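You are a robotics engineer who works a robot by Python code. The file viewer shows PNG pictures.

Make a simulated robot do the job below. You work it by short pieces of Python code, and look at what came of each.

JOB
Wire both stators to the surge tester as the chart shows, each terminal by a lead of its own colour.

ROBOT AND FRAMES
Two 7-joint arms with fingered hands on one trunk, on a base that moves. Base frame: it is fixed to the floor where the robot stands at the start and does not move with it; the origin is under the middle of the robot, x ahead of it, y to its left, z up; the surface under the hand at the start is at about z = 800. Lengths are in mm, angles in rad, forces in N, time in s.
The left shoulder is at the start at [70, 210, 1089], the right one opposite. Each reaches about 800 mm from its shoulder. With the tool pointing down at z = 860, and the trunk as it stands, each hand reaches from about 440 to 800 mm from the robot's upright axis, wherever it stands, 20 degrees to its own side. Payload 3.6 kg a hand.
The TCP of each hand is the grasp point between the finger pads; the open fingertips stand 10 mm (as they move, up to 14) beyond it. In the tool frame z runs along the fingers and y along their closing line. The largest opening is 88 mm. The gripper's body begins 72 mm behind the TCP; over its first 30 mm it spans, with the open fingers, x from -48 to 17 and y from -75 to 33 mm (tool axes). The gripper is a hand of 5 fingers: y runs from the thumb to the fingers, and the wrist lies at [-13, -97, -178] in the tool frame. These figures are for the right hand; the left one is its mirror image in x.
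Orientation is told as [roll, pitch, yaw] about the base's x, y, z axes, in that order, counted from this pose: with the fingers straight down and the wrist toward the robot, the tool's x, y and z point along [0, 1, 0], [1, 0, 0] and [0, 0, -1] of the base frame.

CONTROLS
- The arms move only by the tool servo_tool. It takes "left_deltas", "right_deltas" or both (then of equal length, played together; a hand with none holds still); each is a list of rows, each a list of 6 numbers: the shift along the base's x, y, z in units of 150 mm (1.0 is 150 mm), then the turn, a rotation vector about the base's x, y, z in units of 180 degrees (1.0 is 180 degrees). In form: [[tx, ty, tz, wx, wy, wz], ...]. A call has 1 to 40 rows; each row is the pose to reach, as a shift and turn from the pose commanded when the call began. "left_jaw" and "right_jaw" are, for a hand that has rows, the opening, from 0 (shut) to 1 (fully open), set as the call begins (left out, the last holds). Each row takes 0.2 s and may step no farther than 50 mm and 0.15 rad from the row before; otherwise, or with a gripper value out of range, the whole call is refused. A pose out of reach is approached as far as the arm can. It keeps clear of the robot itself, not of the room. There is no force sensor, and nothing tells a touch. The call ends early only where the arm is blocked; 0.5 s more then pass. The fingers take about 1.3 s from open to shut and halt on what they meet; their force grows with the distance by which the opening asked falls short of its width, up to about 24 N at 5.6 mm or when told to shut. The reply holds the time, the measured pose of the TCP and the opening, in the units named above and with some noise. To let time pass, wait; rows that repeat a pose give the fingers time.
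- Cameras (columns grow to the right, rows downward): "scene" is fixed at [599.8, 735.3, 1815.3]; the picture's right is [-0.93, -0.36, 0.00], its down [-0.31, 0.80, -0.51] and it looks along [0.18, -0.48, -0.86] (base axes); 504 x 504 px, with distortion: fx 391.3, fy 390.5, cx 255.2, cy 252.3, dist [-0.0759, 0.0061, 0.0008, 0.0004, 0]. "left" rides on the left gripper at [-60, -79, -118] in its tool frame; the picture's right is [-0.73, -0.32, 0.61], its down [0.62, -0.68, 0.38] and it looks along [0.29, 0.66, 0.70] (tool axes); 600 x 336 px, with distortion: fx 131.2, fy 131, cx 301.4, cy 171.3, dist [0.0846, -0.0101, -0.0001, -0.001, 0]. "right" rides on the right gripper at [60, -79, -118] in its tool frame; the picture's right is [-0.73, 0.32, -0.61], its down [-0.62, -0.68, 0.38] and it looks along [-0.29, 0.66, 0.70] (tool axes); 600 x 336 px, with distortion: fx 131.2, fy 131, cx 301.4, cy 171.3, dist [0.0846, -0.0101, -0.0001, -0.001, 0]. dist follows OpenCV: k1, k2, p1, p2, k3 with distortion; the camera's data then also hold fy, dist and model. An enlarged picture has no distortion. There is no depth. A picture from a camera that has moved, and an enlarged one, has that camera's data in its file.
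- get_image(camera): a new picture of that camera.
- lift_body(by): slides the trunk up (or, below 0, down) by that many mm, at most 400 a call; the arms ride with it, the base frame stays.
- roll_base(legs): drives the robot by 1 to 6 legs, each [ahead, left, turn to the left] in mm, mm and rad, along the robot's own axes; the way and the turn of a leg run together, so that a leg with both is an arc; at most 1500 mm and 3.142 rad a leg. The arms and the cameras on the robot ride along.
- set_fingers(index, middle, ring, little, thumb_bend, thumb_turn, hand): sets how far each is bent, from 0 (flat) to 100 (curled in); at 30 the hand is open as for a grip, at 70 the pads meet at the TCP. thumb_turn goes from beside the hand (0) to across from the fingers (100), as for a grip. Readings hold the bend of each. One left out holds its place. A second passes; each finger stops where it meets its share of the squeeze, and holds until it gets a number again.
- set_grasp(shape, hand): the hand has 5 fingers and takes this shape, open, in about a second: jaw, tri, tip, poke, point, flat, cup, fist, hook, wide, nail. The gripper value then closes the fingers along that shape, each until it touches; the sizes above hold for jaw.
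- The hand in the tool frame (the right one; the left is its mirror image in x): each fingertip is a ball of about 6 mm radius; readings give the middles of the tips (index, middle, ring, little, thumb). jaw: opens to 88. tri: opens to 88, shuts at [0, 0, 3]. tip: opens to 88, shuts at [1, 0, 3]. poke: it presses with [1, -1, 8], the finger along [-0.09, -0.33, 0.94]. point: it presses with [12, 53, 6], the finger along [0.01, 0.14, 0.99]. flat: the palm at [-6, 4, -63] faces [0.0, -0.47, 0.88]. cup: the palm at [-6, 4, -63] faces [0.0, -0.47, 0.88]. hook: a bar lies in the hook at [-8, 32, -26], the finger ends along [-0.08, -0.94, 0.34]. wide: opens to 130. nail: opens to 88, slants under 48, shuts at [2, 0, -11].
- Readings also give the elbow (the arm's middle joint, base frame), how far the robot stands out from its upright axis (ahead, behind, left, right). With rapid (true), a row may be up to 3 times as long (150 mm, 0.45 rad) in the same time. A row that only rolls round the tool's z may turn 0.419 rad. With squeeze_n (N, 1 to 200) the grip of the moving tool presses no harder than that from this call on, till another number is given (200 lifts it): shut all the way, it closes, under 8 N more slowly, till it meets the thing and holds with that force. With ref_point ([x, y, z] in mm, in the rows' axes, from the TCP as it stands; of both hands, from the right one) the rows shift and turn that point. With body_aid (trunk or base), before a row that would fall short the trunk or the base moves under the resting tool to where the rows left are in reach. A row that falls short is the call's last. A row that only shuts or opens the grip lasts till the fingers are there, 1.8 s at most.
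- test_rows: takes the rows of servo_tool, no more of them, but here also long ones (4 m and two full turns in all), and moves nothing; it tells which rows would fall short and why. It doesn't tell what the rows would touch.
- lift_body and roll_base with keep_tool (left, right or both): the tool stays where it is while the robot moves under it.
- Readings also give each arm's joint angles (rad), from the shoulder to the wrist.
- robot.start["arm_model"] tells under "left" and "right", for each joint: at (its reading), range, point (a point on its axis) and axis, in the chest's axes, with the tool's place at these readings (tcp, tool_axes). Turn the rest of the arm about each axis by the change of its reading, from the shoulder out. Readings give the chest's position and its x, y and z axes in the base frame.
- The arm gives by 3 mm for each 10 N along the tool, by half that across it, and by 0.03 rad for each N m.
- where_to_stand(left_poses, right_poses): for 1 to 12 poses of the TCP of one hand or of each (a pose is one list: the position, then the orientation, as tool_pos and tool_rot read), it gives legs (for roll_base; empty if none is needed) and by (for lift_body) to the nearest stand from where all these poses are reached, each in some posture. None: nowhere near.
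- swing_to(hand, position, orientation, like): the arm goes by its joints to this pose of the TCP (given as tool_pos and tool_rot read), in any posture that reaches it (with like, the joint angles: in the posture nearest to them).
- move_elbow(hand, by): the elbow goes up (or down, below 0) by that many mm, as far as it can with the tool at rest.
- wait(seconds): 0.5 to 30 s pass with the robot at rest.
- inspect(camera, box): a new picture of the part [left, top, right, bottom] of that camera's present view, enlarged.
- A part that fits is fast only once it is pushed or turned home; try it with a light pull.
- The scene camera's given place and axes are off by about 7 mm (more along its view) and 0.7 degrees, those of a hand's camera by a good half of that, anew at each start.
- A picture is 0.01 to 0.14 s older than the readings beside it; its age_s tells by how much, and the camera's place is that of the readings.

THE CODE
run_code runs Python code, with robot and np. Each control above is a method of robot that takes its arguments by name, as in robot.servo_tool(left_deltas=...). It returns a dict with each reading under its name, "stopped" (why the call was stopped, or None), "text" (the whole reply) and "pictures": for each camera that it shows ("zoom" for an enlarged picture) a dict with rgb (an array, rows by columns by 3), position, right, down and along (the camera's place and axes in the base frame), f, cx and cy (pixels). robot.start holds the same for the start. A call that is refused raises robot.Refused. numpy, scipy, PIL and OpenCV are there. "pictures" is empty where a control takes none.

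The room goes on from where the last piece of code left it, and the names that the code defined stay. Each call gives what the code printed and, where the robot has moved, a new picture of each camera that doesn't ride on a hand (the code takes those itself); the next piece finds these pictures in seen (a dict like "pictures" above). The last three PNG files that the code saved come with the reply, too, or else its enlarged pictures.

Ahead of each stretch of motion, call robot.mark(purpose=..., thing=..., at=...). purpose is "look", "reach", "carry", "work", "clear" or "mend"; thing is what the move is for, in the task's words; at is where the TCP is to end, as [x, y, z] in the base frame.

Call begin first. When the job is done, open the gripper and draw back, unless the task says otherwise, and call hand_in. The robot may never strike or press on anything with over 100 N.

Request:
begin()

```text
The code runs in /workdir/runs/start0.
time_s: 0.0
left_tool_pos: [537.2, 185.1, 1102.4]
left_tool_rot: [-0.002, 0.001, -0.001]
left_gripper_width: 87.5
left_shape: jaw
left_bend: [30.0, 30.0, 30.0, 30.0, 30.0, 97.0]
left_fingertips: [[-5.4, 48.8, 1.7], [10.2, 50.2, 3.0], [22.7, 50.1, 0.3], [35.9, 47.6, -15.9], [0.1, -50.2, 0.9]]
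left_joint angles: [2.145, 0.841, -1.693, 1.81, 1.482, -1.412, 0.981]
left_elbow: [261.4, 421.1, 1209.8]
right_tool_pos: [502.9, -266.1, 1138.9]
right_tool_rot: [0.001, 0.002, 0.001]
right_gripper_width: 87.5
right_shape: jaw
right_bend: [30.0, 30.0, 30.0, 30.0, 30.0, 97.0]
right_fingertips: [[5.0, 49.3, 1.6], [-8.9, 49.1, 2.9], [-23.5, 50.4, -0.2], [-35.8, 47.7, -16.4], [-0.3, -49.4, 1.2]]
right_joint angles: [-0.267, 2.311, 0.611, 1.836, 1.915, -1.065, 0.705]
right_elbow: [150.0, -426.6, 1293.5]
trunk travel left (down, up): [-625.0, 315.0]
robot x, y, heading: [1.2, 2.0, -0.001]
stands out: [602.0, 267.0, 488.0, 505.0]
chest position: [2.5, 0.6, 1088.8]
chest axes: [[1.0, 0.0, -0.0025], [0.0, 1.0, 0.0002], [0.0025, -0.0002, 1.0]]
at 0 s; pictures: scene
```

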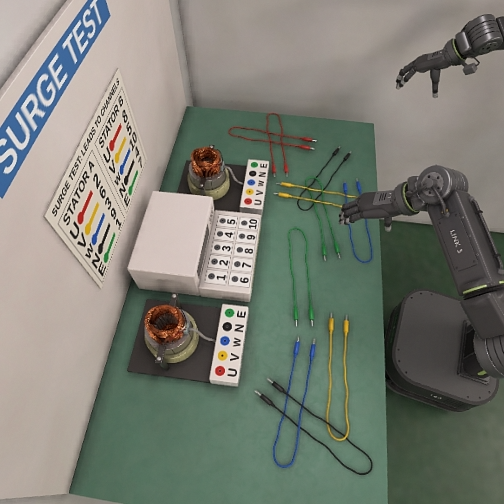

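```python
from PIL import Image
import cv2, json
print(robot.start.keys())
print({k:v for k,v in robot.start['pictures']['scene'].items() if k!='rgb'})
print(robot.start['arm_model'])
def save(p,name,scale=1):
    im=Image.fromarray(p['rgb'])
    if scale!=1: im=im.resize((int(im.width*scale),int(im.height*scale)),Image.LANCZOS)
    im.save(name)
r=robot.inspect(camera='scene',box=[30,60,170,300]); z1=r['pictures']['zoom']; print({k:v for k,v in z1.items() if k!='rgb'}, z1['rgb'].shape); save(z1,'a.png')
L0=robot.get_image(camera='left')['pictures']['left']; save(L0,'l.png',2)
R0=robot.get_image(camera='right')['pictures']['right']; save(R0,'r.png',2)
print({k:v for k,v in L0.items() if k!='rgb'})
```

```text
dict_keys(['stopped', 'text', 'time_s', 'left_tool_pos', 'left_tool_rot', 'left_gripper_width', 'left_shape', 'left_bend', 'left_fingertips', 'left_joint angles', 'left_elbow', 'right_tool_pos', 'right_tool_rot', 'right_gripper_width', 'right_shape', 'right_bend', 'right_fingertips', 'right_joint angles', 'right_elbow', 'trunk travel left (down, up)', 'robot x, y, heading', 'stands out', 'chest position', 'chest axes', 'pictures', 'arm_model'])
{'position': array([ 599.8,  735.3, 1815.3]), 'right': array([-0.9329, -0.36  ,  0.    ]), 'down': array([-0.3097,  0.8024, -0.5101]), 'along': array([ 0.1836, -0.4759, -0.8601]), 'f': 391.3, 'cx': 255.2, 'cy': 252.3, 'fy': 390.5, 'dist': array([-0.0759,  0.0061,  0.0008,  0.0004,  0.    ]), 'model': 'radial', 'age_s': 0.103}
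{'left': {'at': [2.14588, 0.8409, -1.69262, 1.8106, 1.48126, -1.41215, 0.98035], 'range': [[-1.15192, 2.96706], [-0.40143, 2.56563], [-2.56563, 2.56563], [0.03491, 2.51327], [-2.86234, 2.86234], [-1.41372, 1.41372], [-3.00197, 3.00197]], 'point': [[67.3, 142.5, 0.3], [67.3, 210.5, 0.3], [118.7, 279.0, 33.8], [258.7, 419.8, 120.7], [329.0, 359.9, 152.4], [434.7, 197.5, 193.3], [467.9, 197.5, 149.5]], 'axis': [[0.0, -1.0, 0.0002], [-0.5459, 0.0001, 0.8378], [-0.5587, -0.7453, -0.3639], [0.4659, 0.081, -0.8811], [-0.5338, 0.8199, -0.2069], [-0.6612, -0.5572, -0.5023], [-0.6049, -0.0002, 0.7963]], 'slides': [False, False, False, False, False, False, False], 'tcp': [532.2, 184.9, 15.9], 'tool_axes': [[-0.0005, 1.0, -0.0002], [1.0, 0.0005, 0.0038], [0.0038, -0.0002, -1.0]]}, 'right': {'at': [-0.26738, 2.31029, 0.61104, 1.83626, 1.91393, -1.06517, 0.70529], 'range': [[-1.15192, 2.96706], [-0.40143, 2.56563], [-2.56563, 2.56563], [0.03491, 2.51327], [-2.86234, 2.86234], [-1.41372, 1.41372], [-3.00197, 3.00197]], 'point': [[67.3, -142.2, 0.3], [67.3, -210.1, 0.3], [83.6, -278.1, 60.2], [147.7, -425.5, 205.6], [236.3, -390.4, 226.9], [399.4, -278.1, 230.3], [432.6, -278.2, 186.5]], 'axis': [[0.0, -1.0, 0.0002], [-0.9651, 0.0, 0.2619], [0.1765, -0.7387, 0.6506], [-0.3952, 0.5521, 0.7341], [0.8236, 0.567, 0.0169], [0.5161, -0.7614, 0.3923], [0.6048, -0.0004, -0.7964]], 'slides': [False, False, False, False, False, False, False], 'tcp': [496.9, -265.6, 52.8], 'tool_axes': [[0.0003, 1.0, -0.0003], [1.0, -0.0003, 0.0037], [0.0037, -0.0003, -1.0]]}}
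{'position': array([ 599.8,  735.3, 1815.3]), 'right': array([-0.9329, -0.36  ,  0.    ]), 'down': array([-0.3097,  0.8024, -0.5101]), 'along': array([ 0.1836, -0.4759, -0.8601]), 'f': 784.5, 'cx': 553.3, 'cy': 405.7, 'age_s': 0.103} (504, 504, 3)
{'position': array([ 458.6,  125.5, 1221.3]), 'right': array([-0.3233, -0.7255, -0.6075]), 'down': array([-0.6823,  0.6236, -0.3816]), 'along': array([ 0.6557,  0.2911, -0.6965]), 'f': 131.2, 'cx': 301.4, 'cy': 171.3, 'fy': 131.0, 'dist': array([ 0.0846, -0.0101, -0.0001, -0.001 ,  0.    ]), 'model': 'radial', 'age_s': 0.09}
at 0 s; pictures: a.png, l.png, r.png
```

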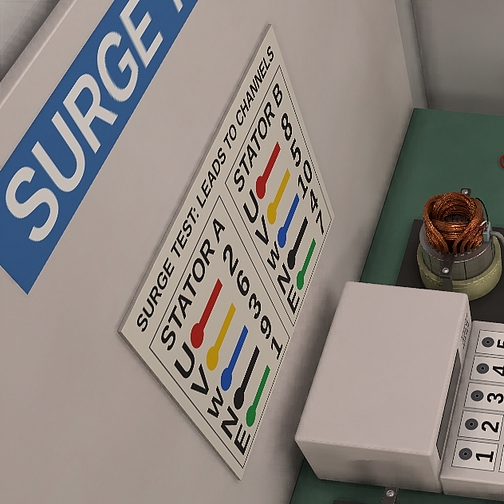

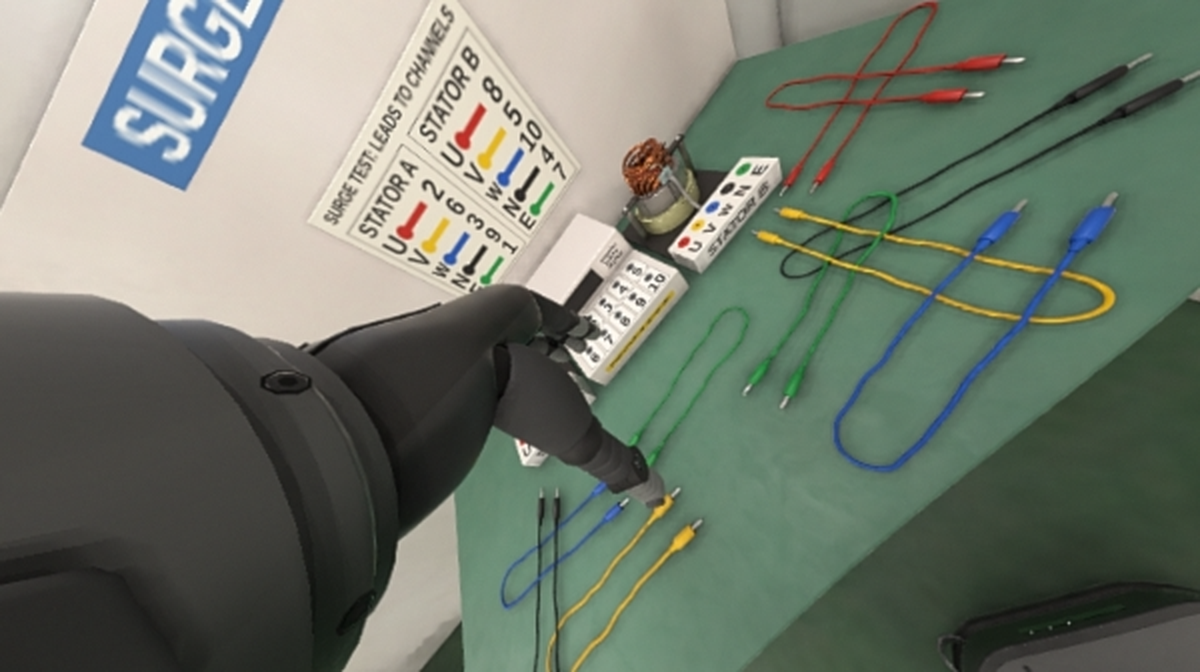

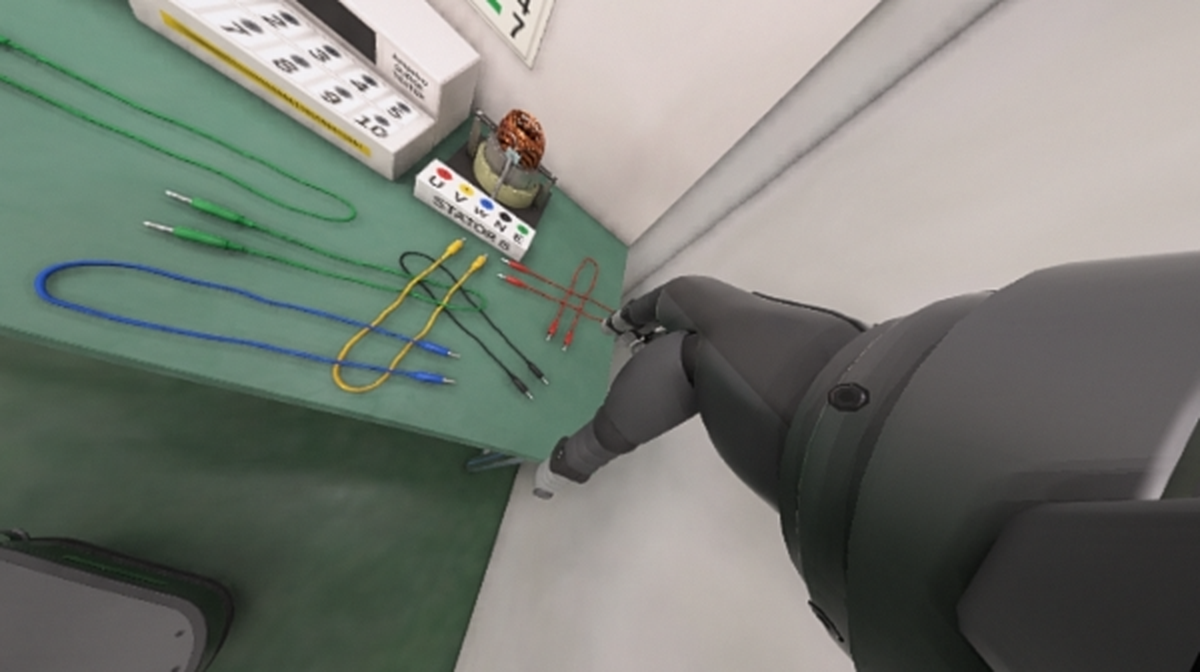

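```python
Z={}
def zoom(cam,box,name):
    p=robot.inspect(camera=cam,box=box)['pictures']['zoom']; Z[name]=p; return p
def mosaic(ps,name,scale=1,cols=None):
    ims=[p['rgb'] if isinstance(p,dict) else p for p in ps]
    cols=cols or len(ims)
    h=max(i.shape[0] for i in ims); w=max(i.shape[1] for i in ims)
    rows=(len(ims)+cols-1)//cols
    M=np.zeros((h*rows,w*cols,3),np.uint8)
    for k,i in enumerate(ims):
        M[(k//cols)*h:(k//cols)*h+i.shape[0],(k%cols)*w:(k%cols)*w+i.shape[1]]=i
    save({'rgb':M},name,scale)
save(zoom('scene',[185,205,280,300],'tester'),'a.png',2)
save(zoom('scene',[185,295,280,390],'sA'),'b.png',2)
save(zoom('scene',[215,140,300,225],'sB'),'c.png',2)
```

```text
at 0 s; pictures: a.png, b.png, c.png
```

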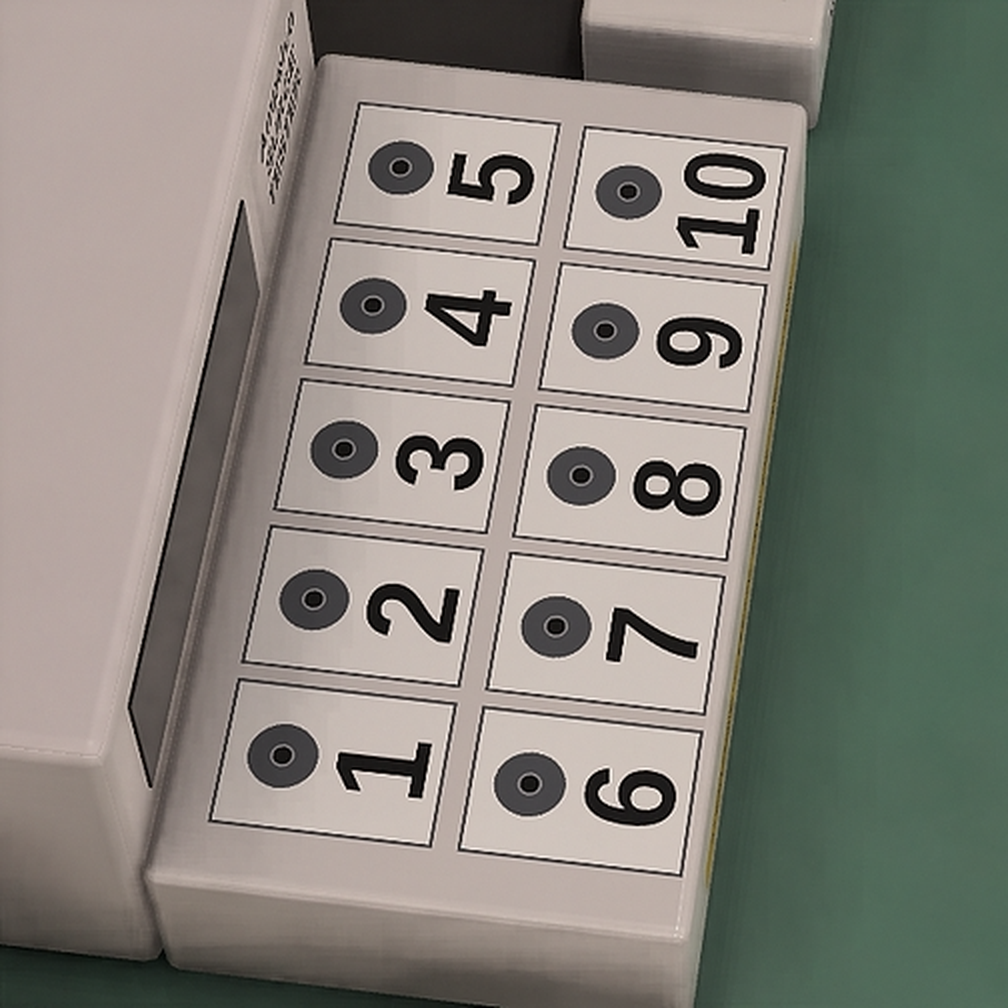

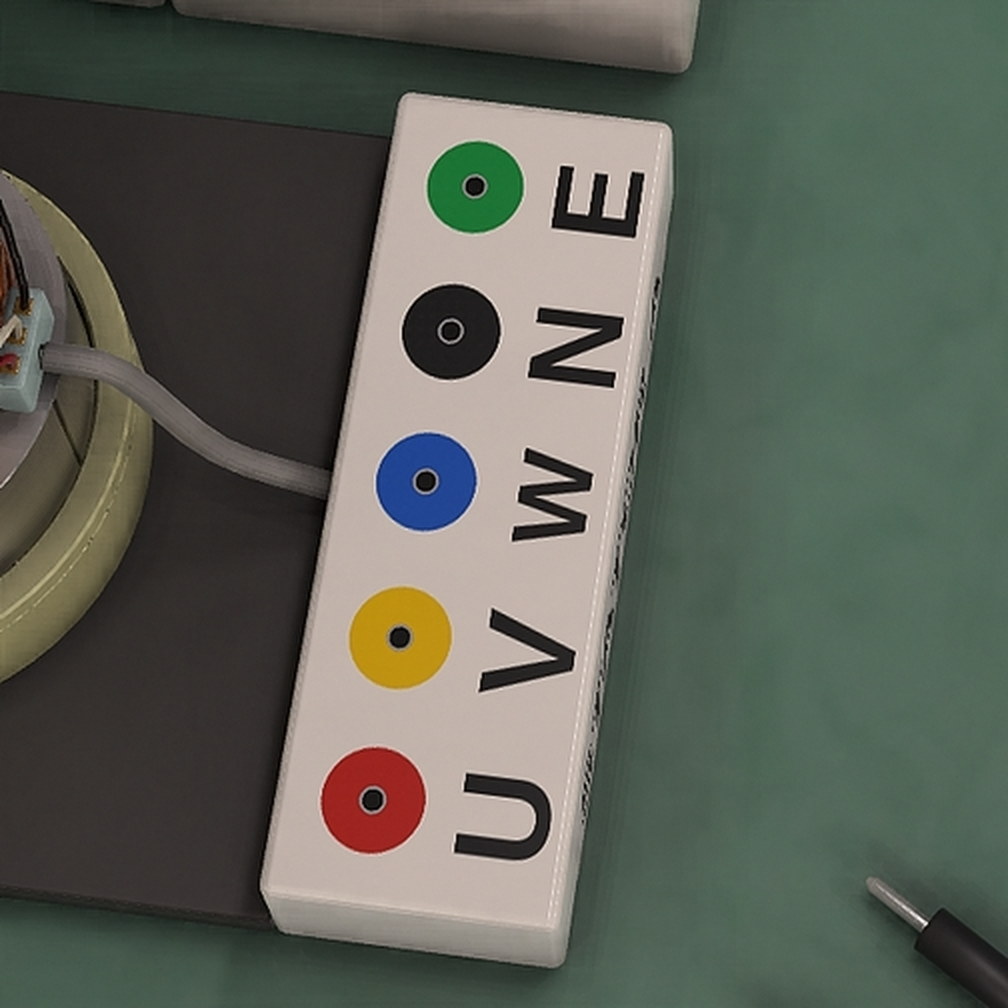

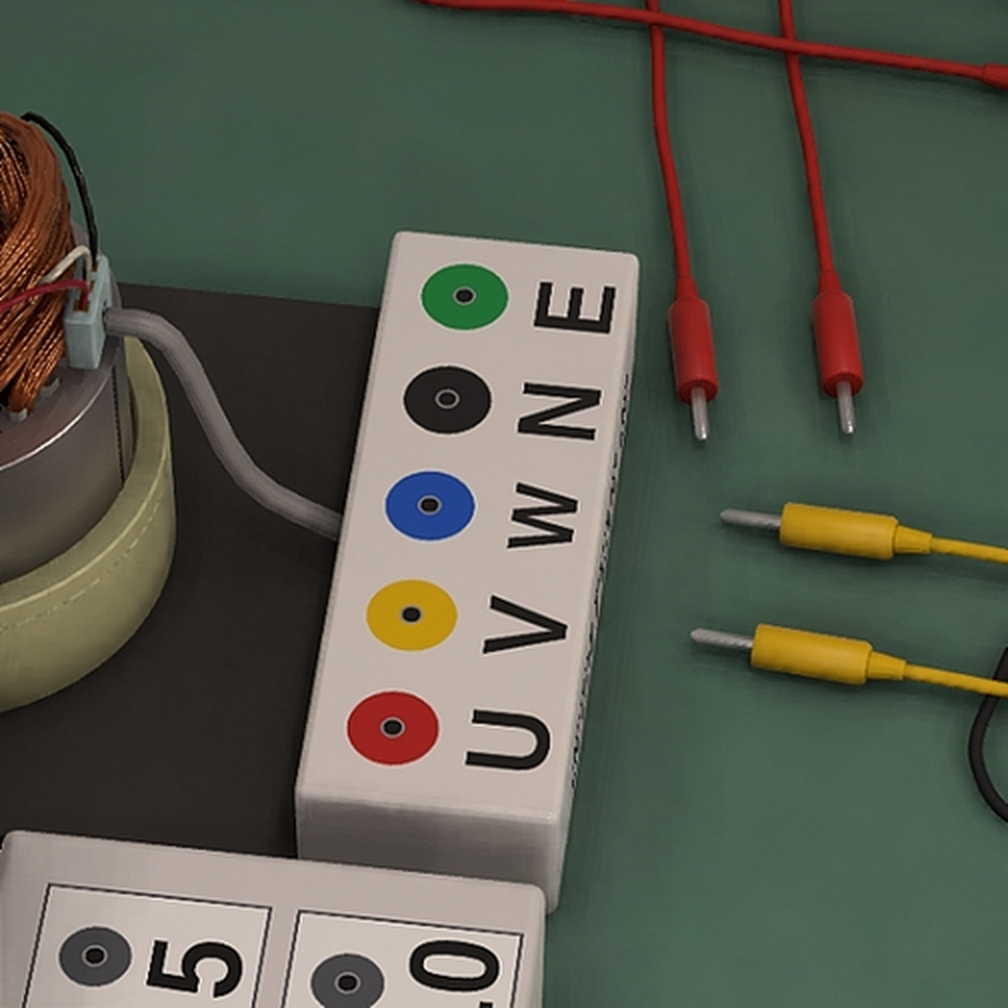

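```python
save(zoom('scene',[220,100,390,270],'leadsR'),'a.png',2.4)
save(zoom('scene',[230,300,410,480],'leadsL'),'b.png',2.4)
save(zoom('scene',[265,215,385,375],'leadsM'),'c.png',2.4)
```

```text
at 0 s; pictures: a.png, b.png, c.png
```

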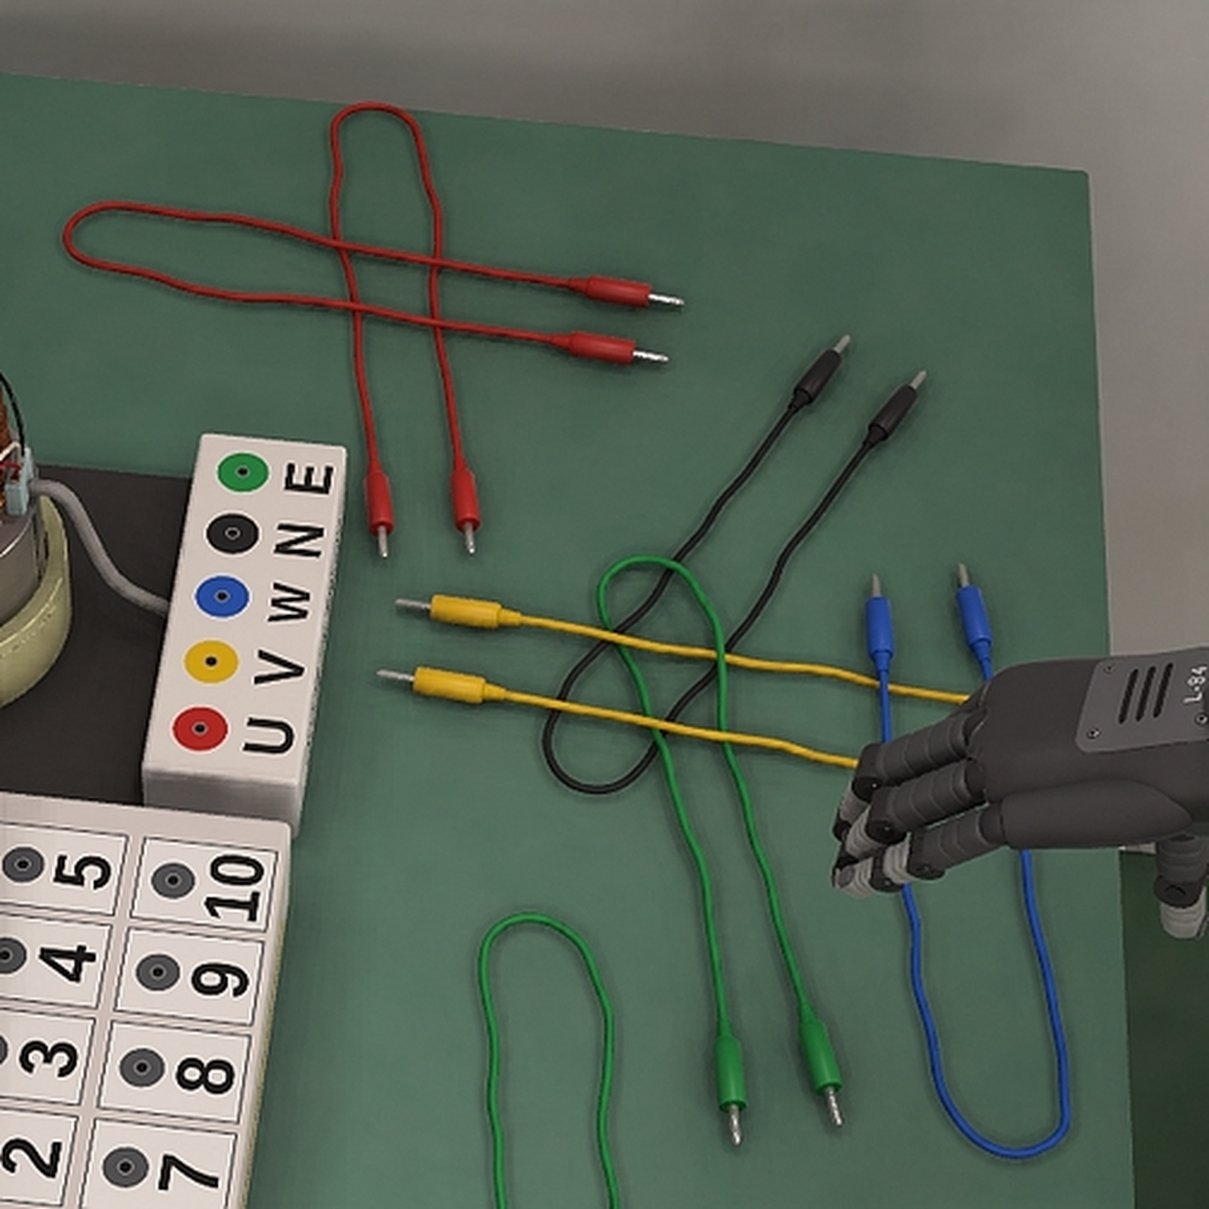

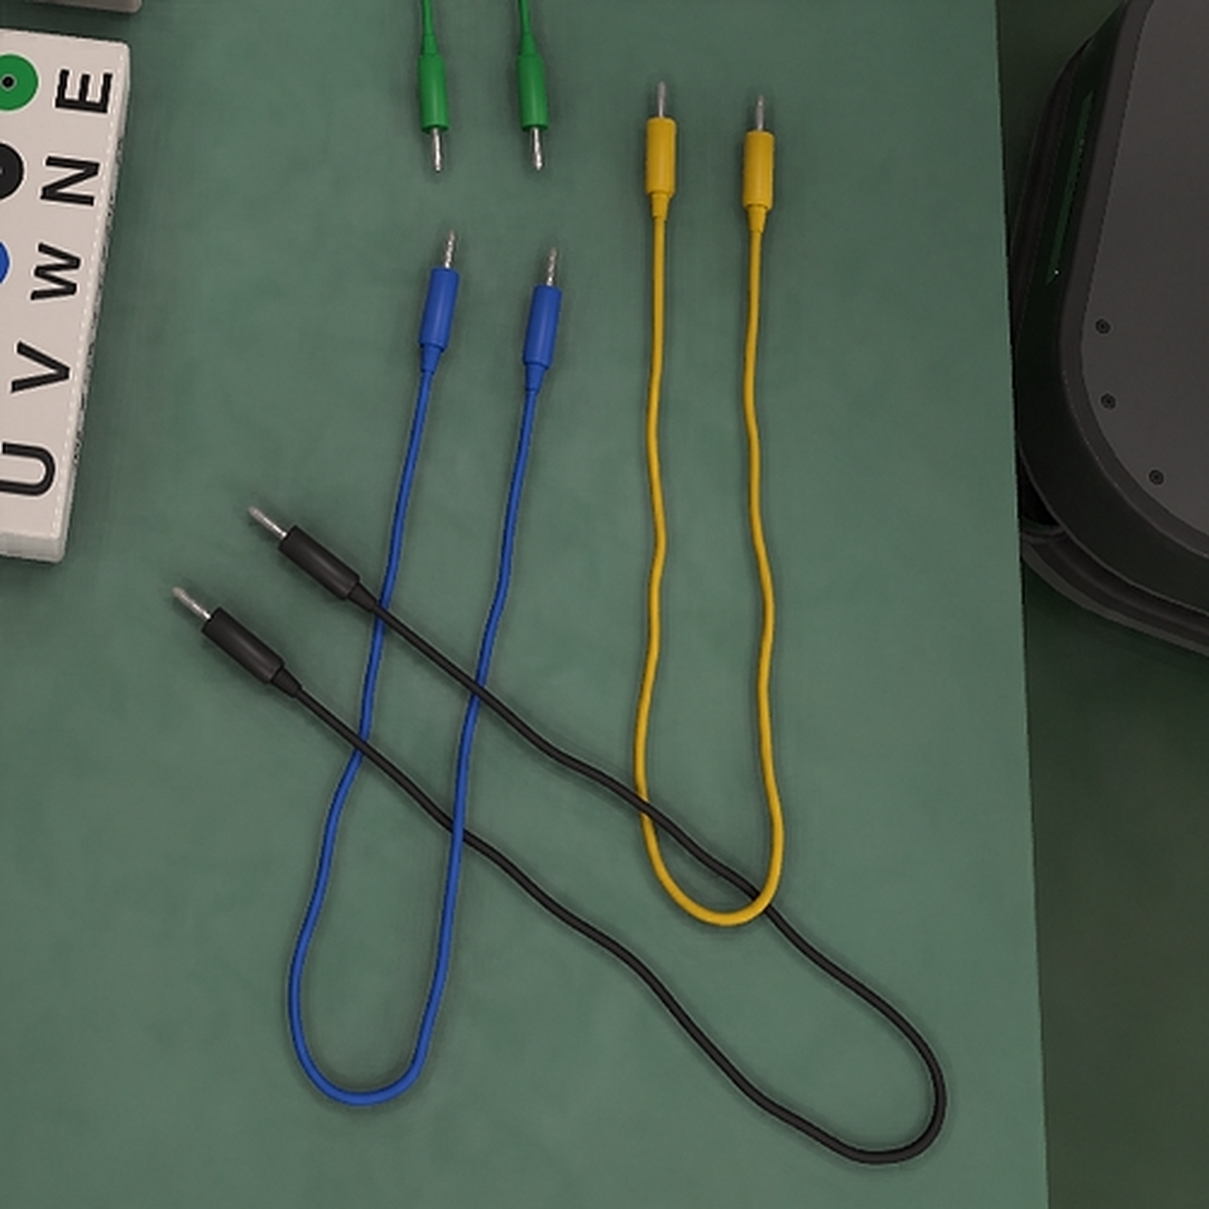

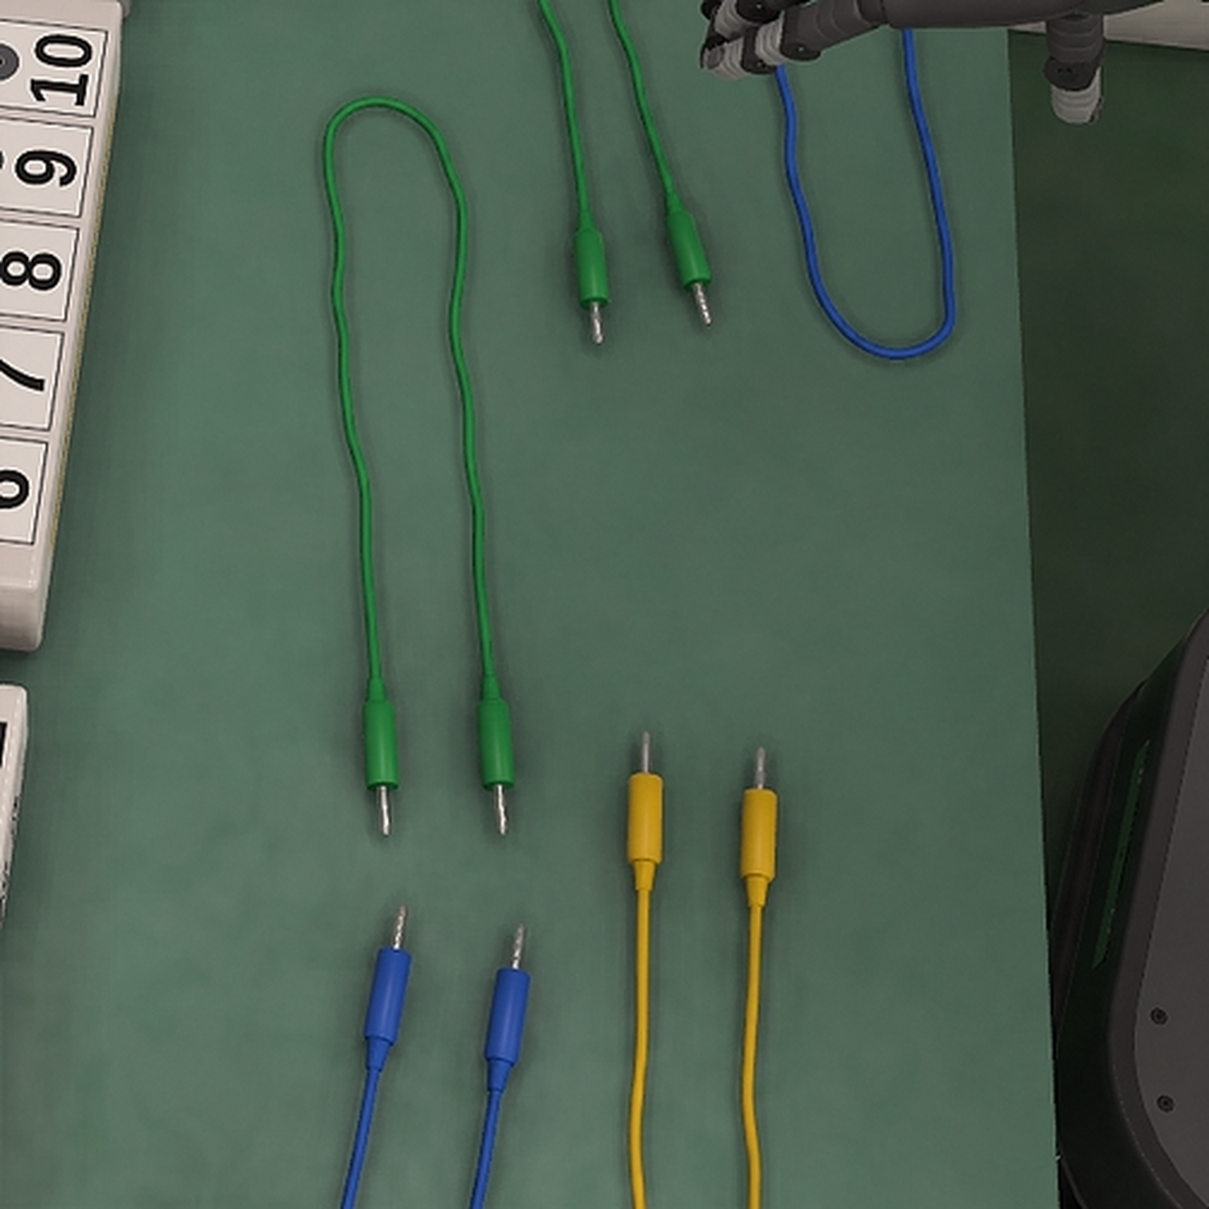

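```python
save(zoom('left',[275,115,350,195],'L_tester'),'a.png',2)
save(zoom('right',[60,0,230,100],'R_tester'),'b.png',2)
save(zoom('right',[195,65,285,155],'R_sB'),'c.png',2)
for n in ['L_tester','R_tester','R_sB','tester']:
    print(Z[n]['rgb'].shape,{k:v for k,v in Z[n].items() if k!='rgb'})
```

```text
(332, 600, 3) {'position': array([ 458.6,  125.5, 1221.3]), 'right': array([-0.3233, -0.7255, -0.6075]), 'down': array([-0.6823,  0.6236, -0.3816]), 'along': array([ 0.6557,  0.2911, -0.6965]), 'f': 549.8, 'cx': 254.3, 'cy': 232.7, 'age_s': 0.09}
(332, 600, 3) {'position': array([ 423.6, -206.9, 1256.6]), 'right': array([ 0.3227, -0.7258,  0.6076]), 'down': array([-0.6827, -0.6231, -0.3817]), 'along': array([ 0.6556, -0.2917, -0.6965]), 'f': 469.5, 'cx': 786.8, 'cy': 552.2, 'age_s': 0.091}
(332, 600, 3) {'position': array([ 423.6, -206.9, 1256.6]), 'right': array([ 0.3227, -0.7258,  0.6076]), 'down': array([-0.6827, -0.6231, -0.3817]), 'along': array([ 0.6556, -0.2917, -0.6965]), 'f': 506.5, 'cx': 525.6, 'cy': 392.0, 'age_s': 0.091}
(504, 504, 3) {'position': array([ 599.8,  735.3, 1815.3]), 'right': array([-0.9329, -0.36  ,  0.    ]), 'down': array([-0.3097,  0.8024, -0.5101]), 'along': array([ 0.1836, -0.4759, -0.8601]), 'f': 2063.8, 'cx': 372.4, 'cy': 250.9, 'age_s': 0.103}
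at 0 s; pictures: a.png, b.png, c.png
```

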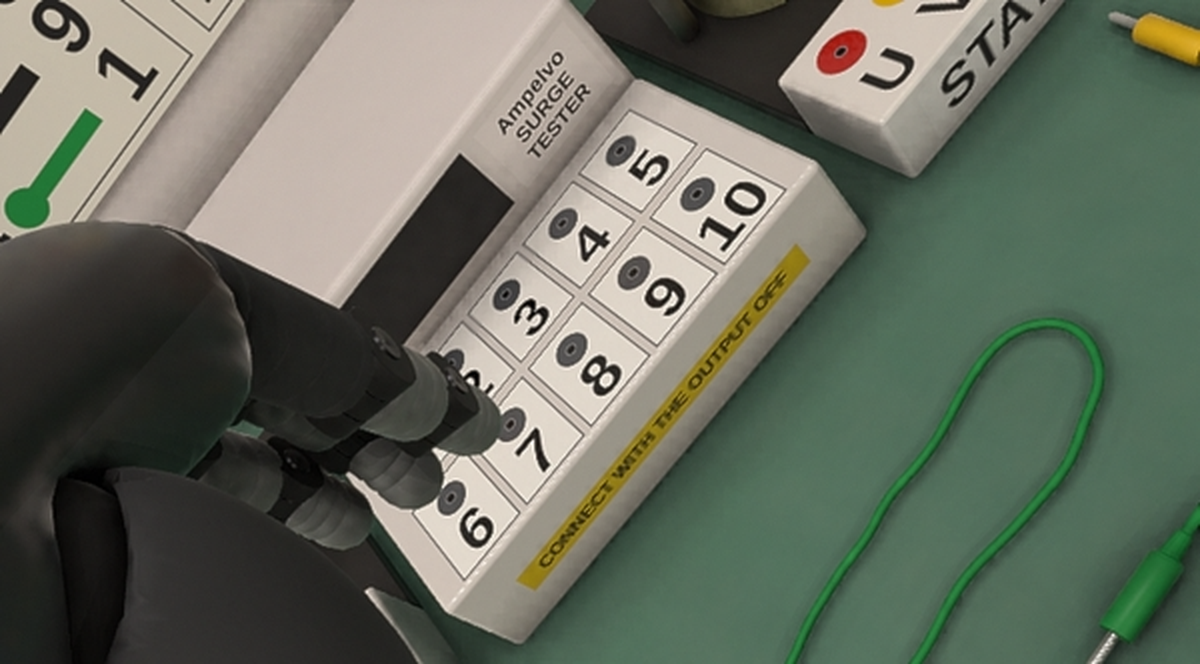

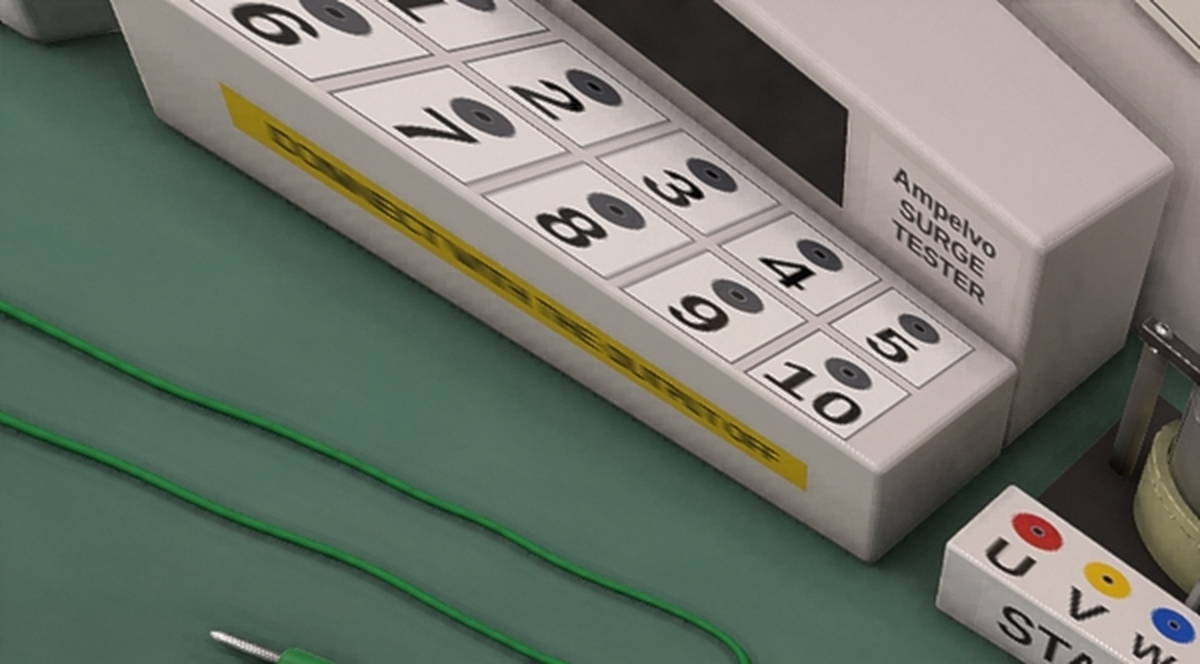

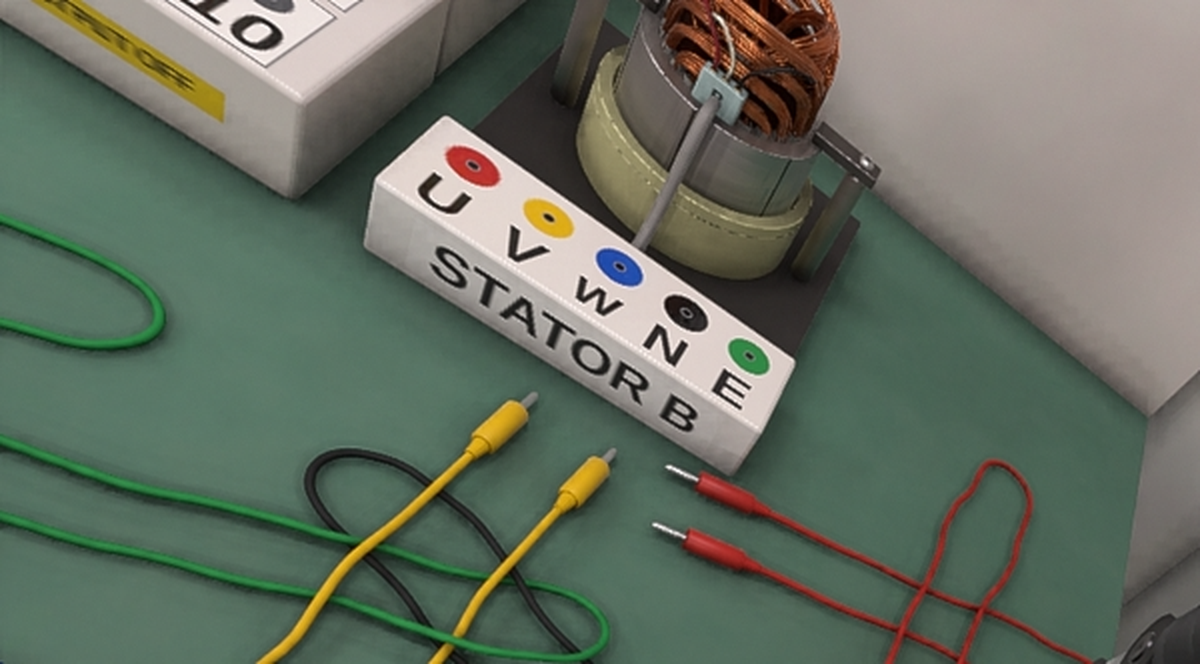

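```python
from scipy.spatial.transform import Rotation as Rot
from scipy.optimize import least_squares
def camR(p): # columns right, down, along
    M=np.stack([p['right'],p['down'],p['along']],1); U,_,V=np.linalg.svd(M); return U@V
def ray(p,uv):
    x=(uv[0]-p['cx'])/p['f']; y=(uv[1]-p['cy'])/p.get('fy',p['f'])
    if 'dist' in p:
        x,y=cv2.undistortPointsIter(np.array([[[x,y]]],float),np.eye(3),np.array(p['dist'],float),None,None,(3,100,1e-9))[0,0] if hasattr(cv2,'undistortPointsIter') else cv2.undistortPoints(np.array([[[x,y]]],float),np.eye(3),np.array(p['dist'],float))[0,0]
    d=camR(p)@np.array([x,y,1.]); return np.array(p['position'],float),d/np.linalg.norm(d)
def proj(p,X):
    X=np.atleast_2d(X); c=(X-p['position'])@camR(p); x=c[:,0]/c[:,2]; y=c[:,1]/c[:,2]
    if 'dist' in p:
        k1,k2,p1,p2,k3=p['dist']; r2=x*x+y*y; s=1+k1*r2+k2*r2**2+k3*r2**3
        x,y=x*s+2*p1*x*y+p2*(r2+2*x*x), y*s+p1*(r2+2*y*y)+2*p2*x*y
    return np.stack([x*p['f']+p['cx'],y*p.get('fy',p['f'])+p['cy']],1).squeeze()
def tri(rays):
    A=np.zeros((3,3)); b=np.zeros(3)
    for o,d in rays:
        M=np.eye(3)-np.outer(d,d); A+=M; b+=M@o
    X=np.linalg.solve(A,b); return X,[round(float(np.linalg.norm(np.cross(X-o,d))),1) for o,d in rays]
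def onz(p,uv,z):
    o,d=ray(p,uv); return o+d*(z-o[2])/d[2]
def px(u,v,s): return np.array([(u+.5)/s-.5,(v+.5)/s-.5])
man={'tester':{'1':(282,755),'2':(313,599),'3':(344,449),'4':(372,305),'5':(400,167),'6':(529,784),'7':(556,626),'8':(581,475),'9':(605,330),'10':(628,191)},
'sA':{'AU':(372,800),'AV':(399,637),'AW':(425,481),'AN':(450,331),'AE':(474,186)},
'sB':{'BU':(392,727),'BV':(411,614),'BW':(429,505),'BN':(447,399),'BE':(464,296),'5':(94,956),'10':(347,982)},
'L_tester':{'3':(506,295),'4':(563,223),'5':(620,151),'6':(451,498),'8':(571,349),'9':(633,272),'10':(697,193),'BU':(841,52)},
'R_tester':{'2':(594,87),'3':(712,174),'4':(820,255),'5':(918,329),'7':(483,117),'8':(616,210),'9':(738,296),'10':(848,373),'BU':(1037,531),'BV':(1107,579),'BW':(1173,625)},
'R_sB':{'BU':(472,165),'BV':(548,218),'BW':(619,267),'BN':(686,313),'BE':(749,356)}}
names=sorted({k for m in man.values() for k in m})
for n in names:
    rs=[ray(Z[c],px(*m[n],2)) for c,m in man.items() if n in m]
    cs=[c for c,m in man.items() if n in m]
    if len({c[:2] if c[1]=='_' else 's' for c in cs})>1:
        X,e=tri(rs); print(n,X.round(1),e,cs)
    else: print(n,onz(Z[cs[0]],px(*man[cs[0]][n],2),840).round(1))
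```

```text
1 [894.6 312.5 840. ]
10 [862.3 131.5 862. ] [9.3, 9.5, 7.9, 12.1] ['tester', 'sB', 'L_tester', 'R_tester']
2 [889.8 283.5 863.8] [9.6, 9.6] ['tester', 'R_tester']
3 [899.8 238.4 860.6] [12.0, 5.4, 8.0] ['tester', 'L_tester', 'R_tester']
4 [911.3 193.3 860.4] [12.3, 5.3, 8.7] ['tester', 'L_tester', 'R_tester']
5 [925.4 147.2 861.3] [9.5, 9.6, 7.8, 12.6] ['tester', 'sB', 'L_tester', 'R_tester']
6 [819.6 310.3 856.9] [7.9, 7.9] ['tester', 'L_tester']
7 [826.9 267.5 864. ] [9.4, 9.4] ['tester', 'R_tester']
8 [836.7 222.6 861.1] [12.0, 5.3, 7.9] ['tester', 'L_tester', 'R_tester']
9 [848.1 177.7 861. ] [12.3, 5.2, 8.3] ['tester', 'L_tester', 'R_tester']
AE [804.9 395.  840. ]
AN [795.4 432.7 840. ]
AU [767.  545.4 840. ]
AV [776.5 507.8 840. ]
AW [785.9 470.2 840. ]
BE [ 921.9 -103.1  849.1] [11.8, 11.8] ['sB', 'R_sB']
BN [912.3 -66.1 849.2] [11.7, 11.7] ['sB', 'R_sB']
BU [879.7  45.2 847. ] [16.0, 5.5, 6.7, 6.8] ['sB', 'L_tester', 'R_tester', 'R_sB']
BV [890.6   9.7 847.7] [15.2, 7.6, 7.7] ['sB', 'R_tester', 'R_sB']
BW [900.2 -27.2 847.2] [15.5, 7.7, 7.7] ['sB', 'R_tester', 'R_sB']
at 0 s; pictures: none, as the robot has not moved
```

```python
import time
save(zoom('scene',[385,0,504,119],'handR'),'a.png',2)
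save(zoom('scene',[330,150,450,270],'handL'),'b.png',2)
save(zoom('right',[240,110,400,270],'R_fing'),'c.png',2)
S0=robot.start['pictures']['scene']
for n,uv in {'edge far R':(374,123),'edge near':(388,500),'back R':(186,106),'back L':(70,493)}.items(): print(n,onz(S0,uv,800).round())
```

```text
edge far R [ 600. -529.  800.]
edge near [303. 673. 800.]
back R [1314. -356.  800.]
back L [981. 924. 800.]
at 0 s; pictures: a.png, b.png, c.png
```

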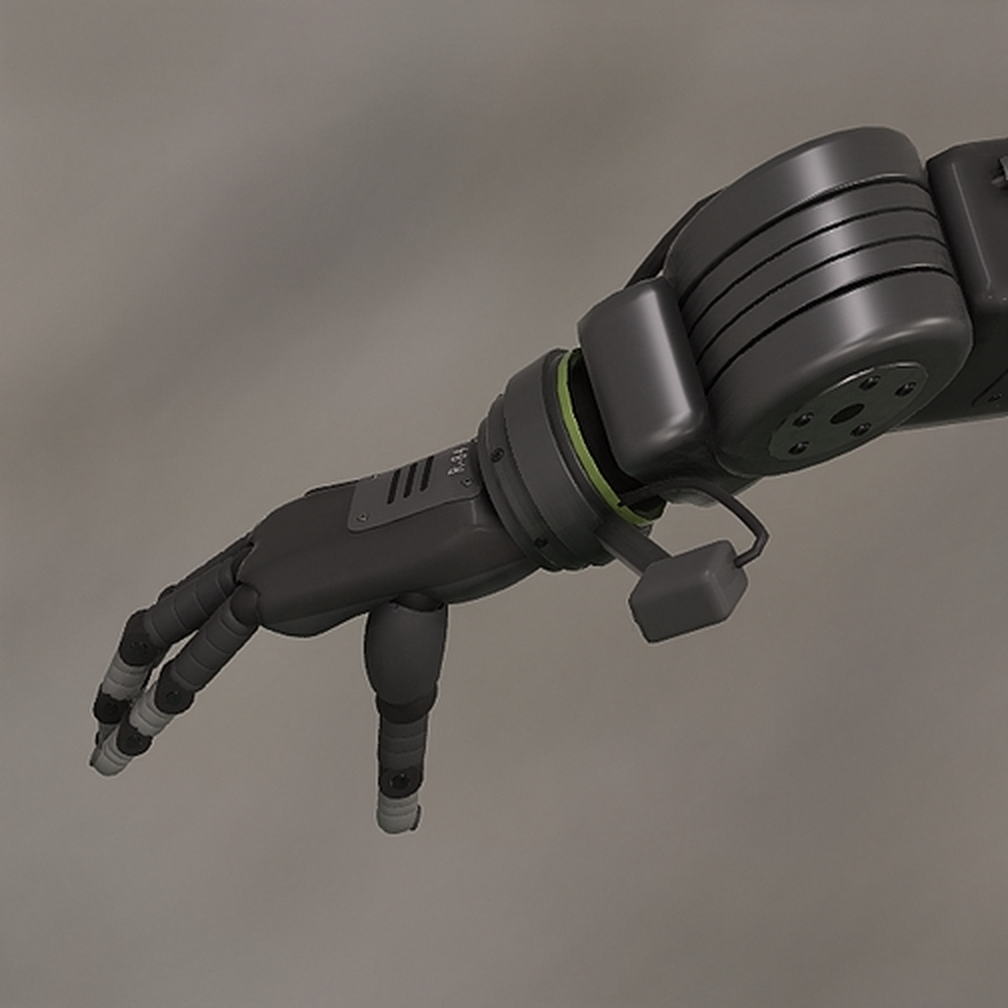

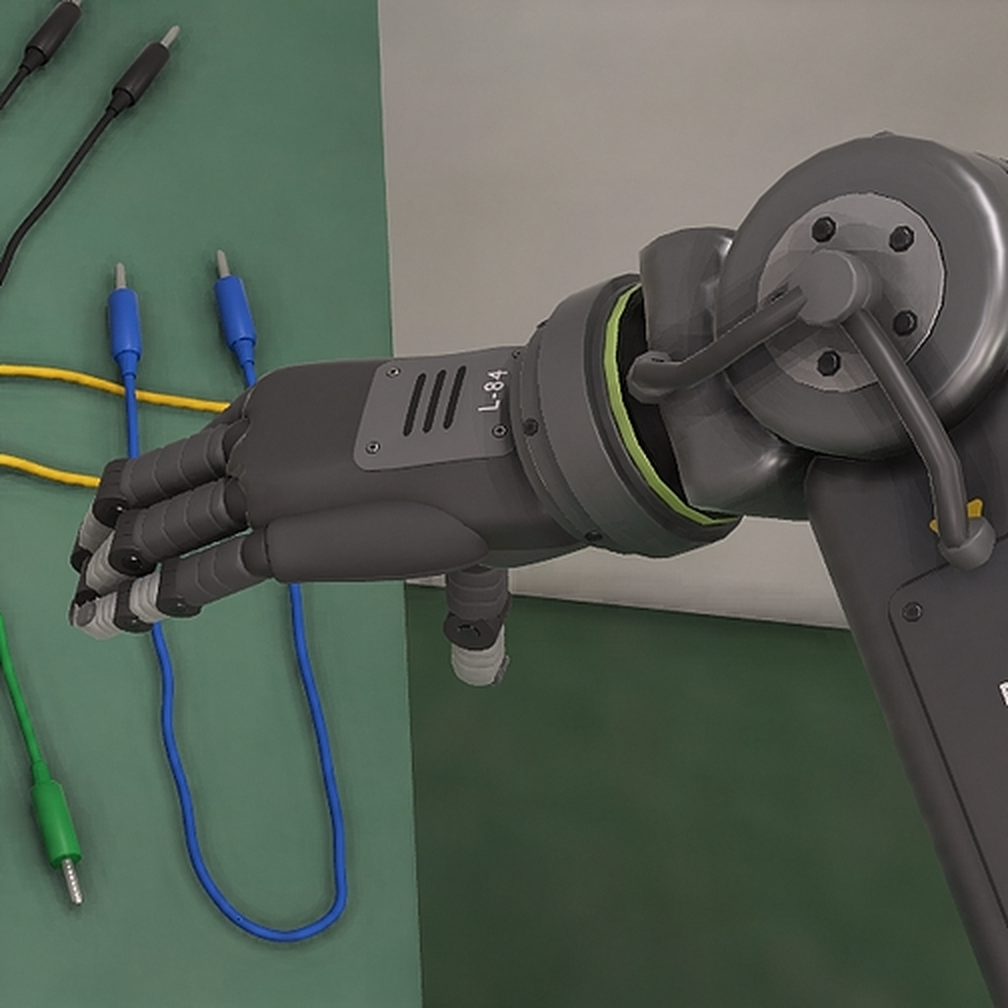

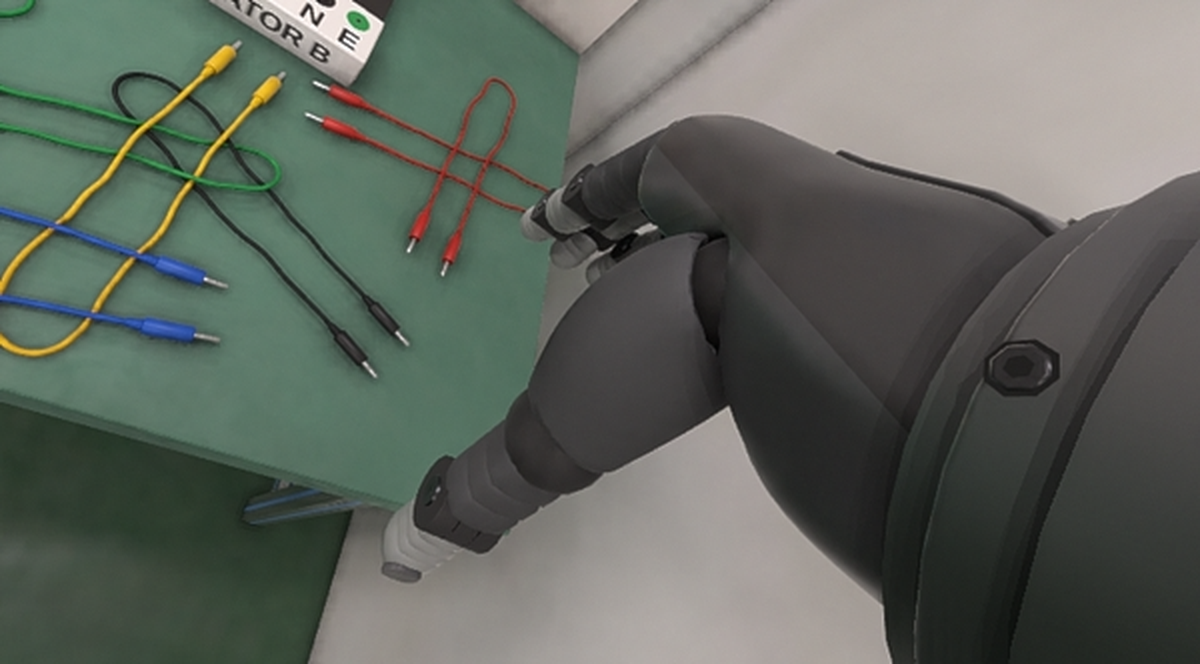

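```python
s=2.4
plg={ # name: (zoom, tip px, body rear px)
'r1a':('leadsR',(682,301),(588,287)),'r1b':('leadsR',(667,358),(572,344)),
'r2a':('leadsR',(383,555),(377,478)),'r2b':('leadsR',(471,552),(464,474)),
'k1a':('leadsR',(847,338),(802,394)),'k1b':('leadsR',(923,373),(879,429)),
'y1a':('leadsR',(397,604),(500,615)),'y1b':('leadsR',(378,674),(484,690)),
'b1a':('leadsR',(875,576),(880,650)),'b1b':('leadsR',(962,565),(978,642)),
'g1a':('leadsR',(737,1142),(728,1042)),'g1b':('leadsR',(839,1124),(815,1026)),
'g2a':('leadsL',(437,170),(431,55)),'g2b':('leadsL',(538,168),(530,55)),
'y2a':('leadsL',(661,84),(660,193)),'y2b':('leadsL',(760,96),(758,207)),
'b2a':('leadsL',(452,232),(434,346)),'b2b':('leadsL',(554,250),(538,365)),
'k2a':('leadsL',(250,509),(353,589)),'k2b':('leadsL',(175,590),(278,672))}
PL={}
for n,(c,t,rr) in plg.items():
    T=onz(Z[c],px(*t,s),806); B=onz(Z[c],px(*rr,s),806); d=T-B
    PL[n]=(T,d/np.linalg.norm(d))
    print(n,T.round(),round(np.linalg.norm(d),1),round(np.degrees(np.arctan2(d[1],d[0]))))
def zoom_at(cam,view,X,name=None,half=None):
    uv=proj(view,X)
    if cam=='scene':
        h=half or 42; box=[uv[0]-h,uv[1]-h,uv[0]+h,uv[1]+h]; W,H=504,504
    else:
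        h=half or 50; box=[uv[0]-h,uv[1]-h*.55,uv[0]+h,uv[1]+h*.55]; W,H=600,336
    dx=max(0,-box[0])-max(0,box[2]-W); dy=max(0,-box[1])-max(0,box[3]-H)
    box=[int(round(b)) for b in (box[0]+dx,box[1]+dy,box[2]+dx,box[3]+dy)]
    p=robot.inspect(camera=cam,box=box)['pictures']['zoom']; p['cam']=cam
    if name: Z[name]=p
    return p
p=zoom_at('scene',S0,PL['y2a'][0]+[-20,25,0],'t',20); print(p['f']); save(p,'a.png',2)
p=zoom_at('left',L0,PL['b1a'][0]+[-20,25,0],'t2',45); print(p['f']); save(p,'b.png',2)
p=zoom_at('right',R0,PL['g1a'][0]+[-20,-25,0],'t3',45); print(p['f']); save(p,'c.png',2)
```

```text
r1a [ 777. -346.  806.] 49.3 -171
r1b [ 772. -304.  806.] 49.1 -171
r2a [ 863. -127.  806.] 50.3 113
r2b [ 824. -144.  806.] 51.0 113
k1a [ 690. -351.  806.] 48.0 -104
k1b [ 647. -341.  806.] 47.2 -104
y1a [ 847. -100.  806.] 49.7 13
y1b [841. -56. 806.] 50.7 10
b1a [ 636. -200.  806.] 46.2 -73
b1b [ 599. -222.  806.] 48.2 -67
g1a [612. 128. 806.] 50.0 110
g1b [574. 104. 806.] 49.6 117
g2a [628. 354. 806.] 51.9 111
g2b [589. 338. 806.] 51.0 111
y2a [550. 283. 806.] 48.9 -75
y2b [509. 273. 806.] 49.7 -77
b2a [614. 378. 806.] 48.8 -81
b2b [572. 370. 806.] 48.9 -81
k2a [653. 513. 806.] 49.6 -16
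k2b [670. 552. 806.] 49.3 -16
4844.9
931.4
929.9
at 0 s; pictures: a.png, b.png, c.png
```

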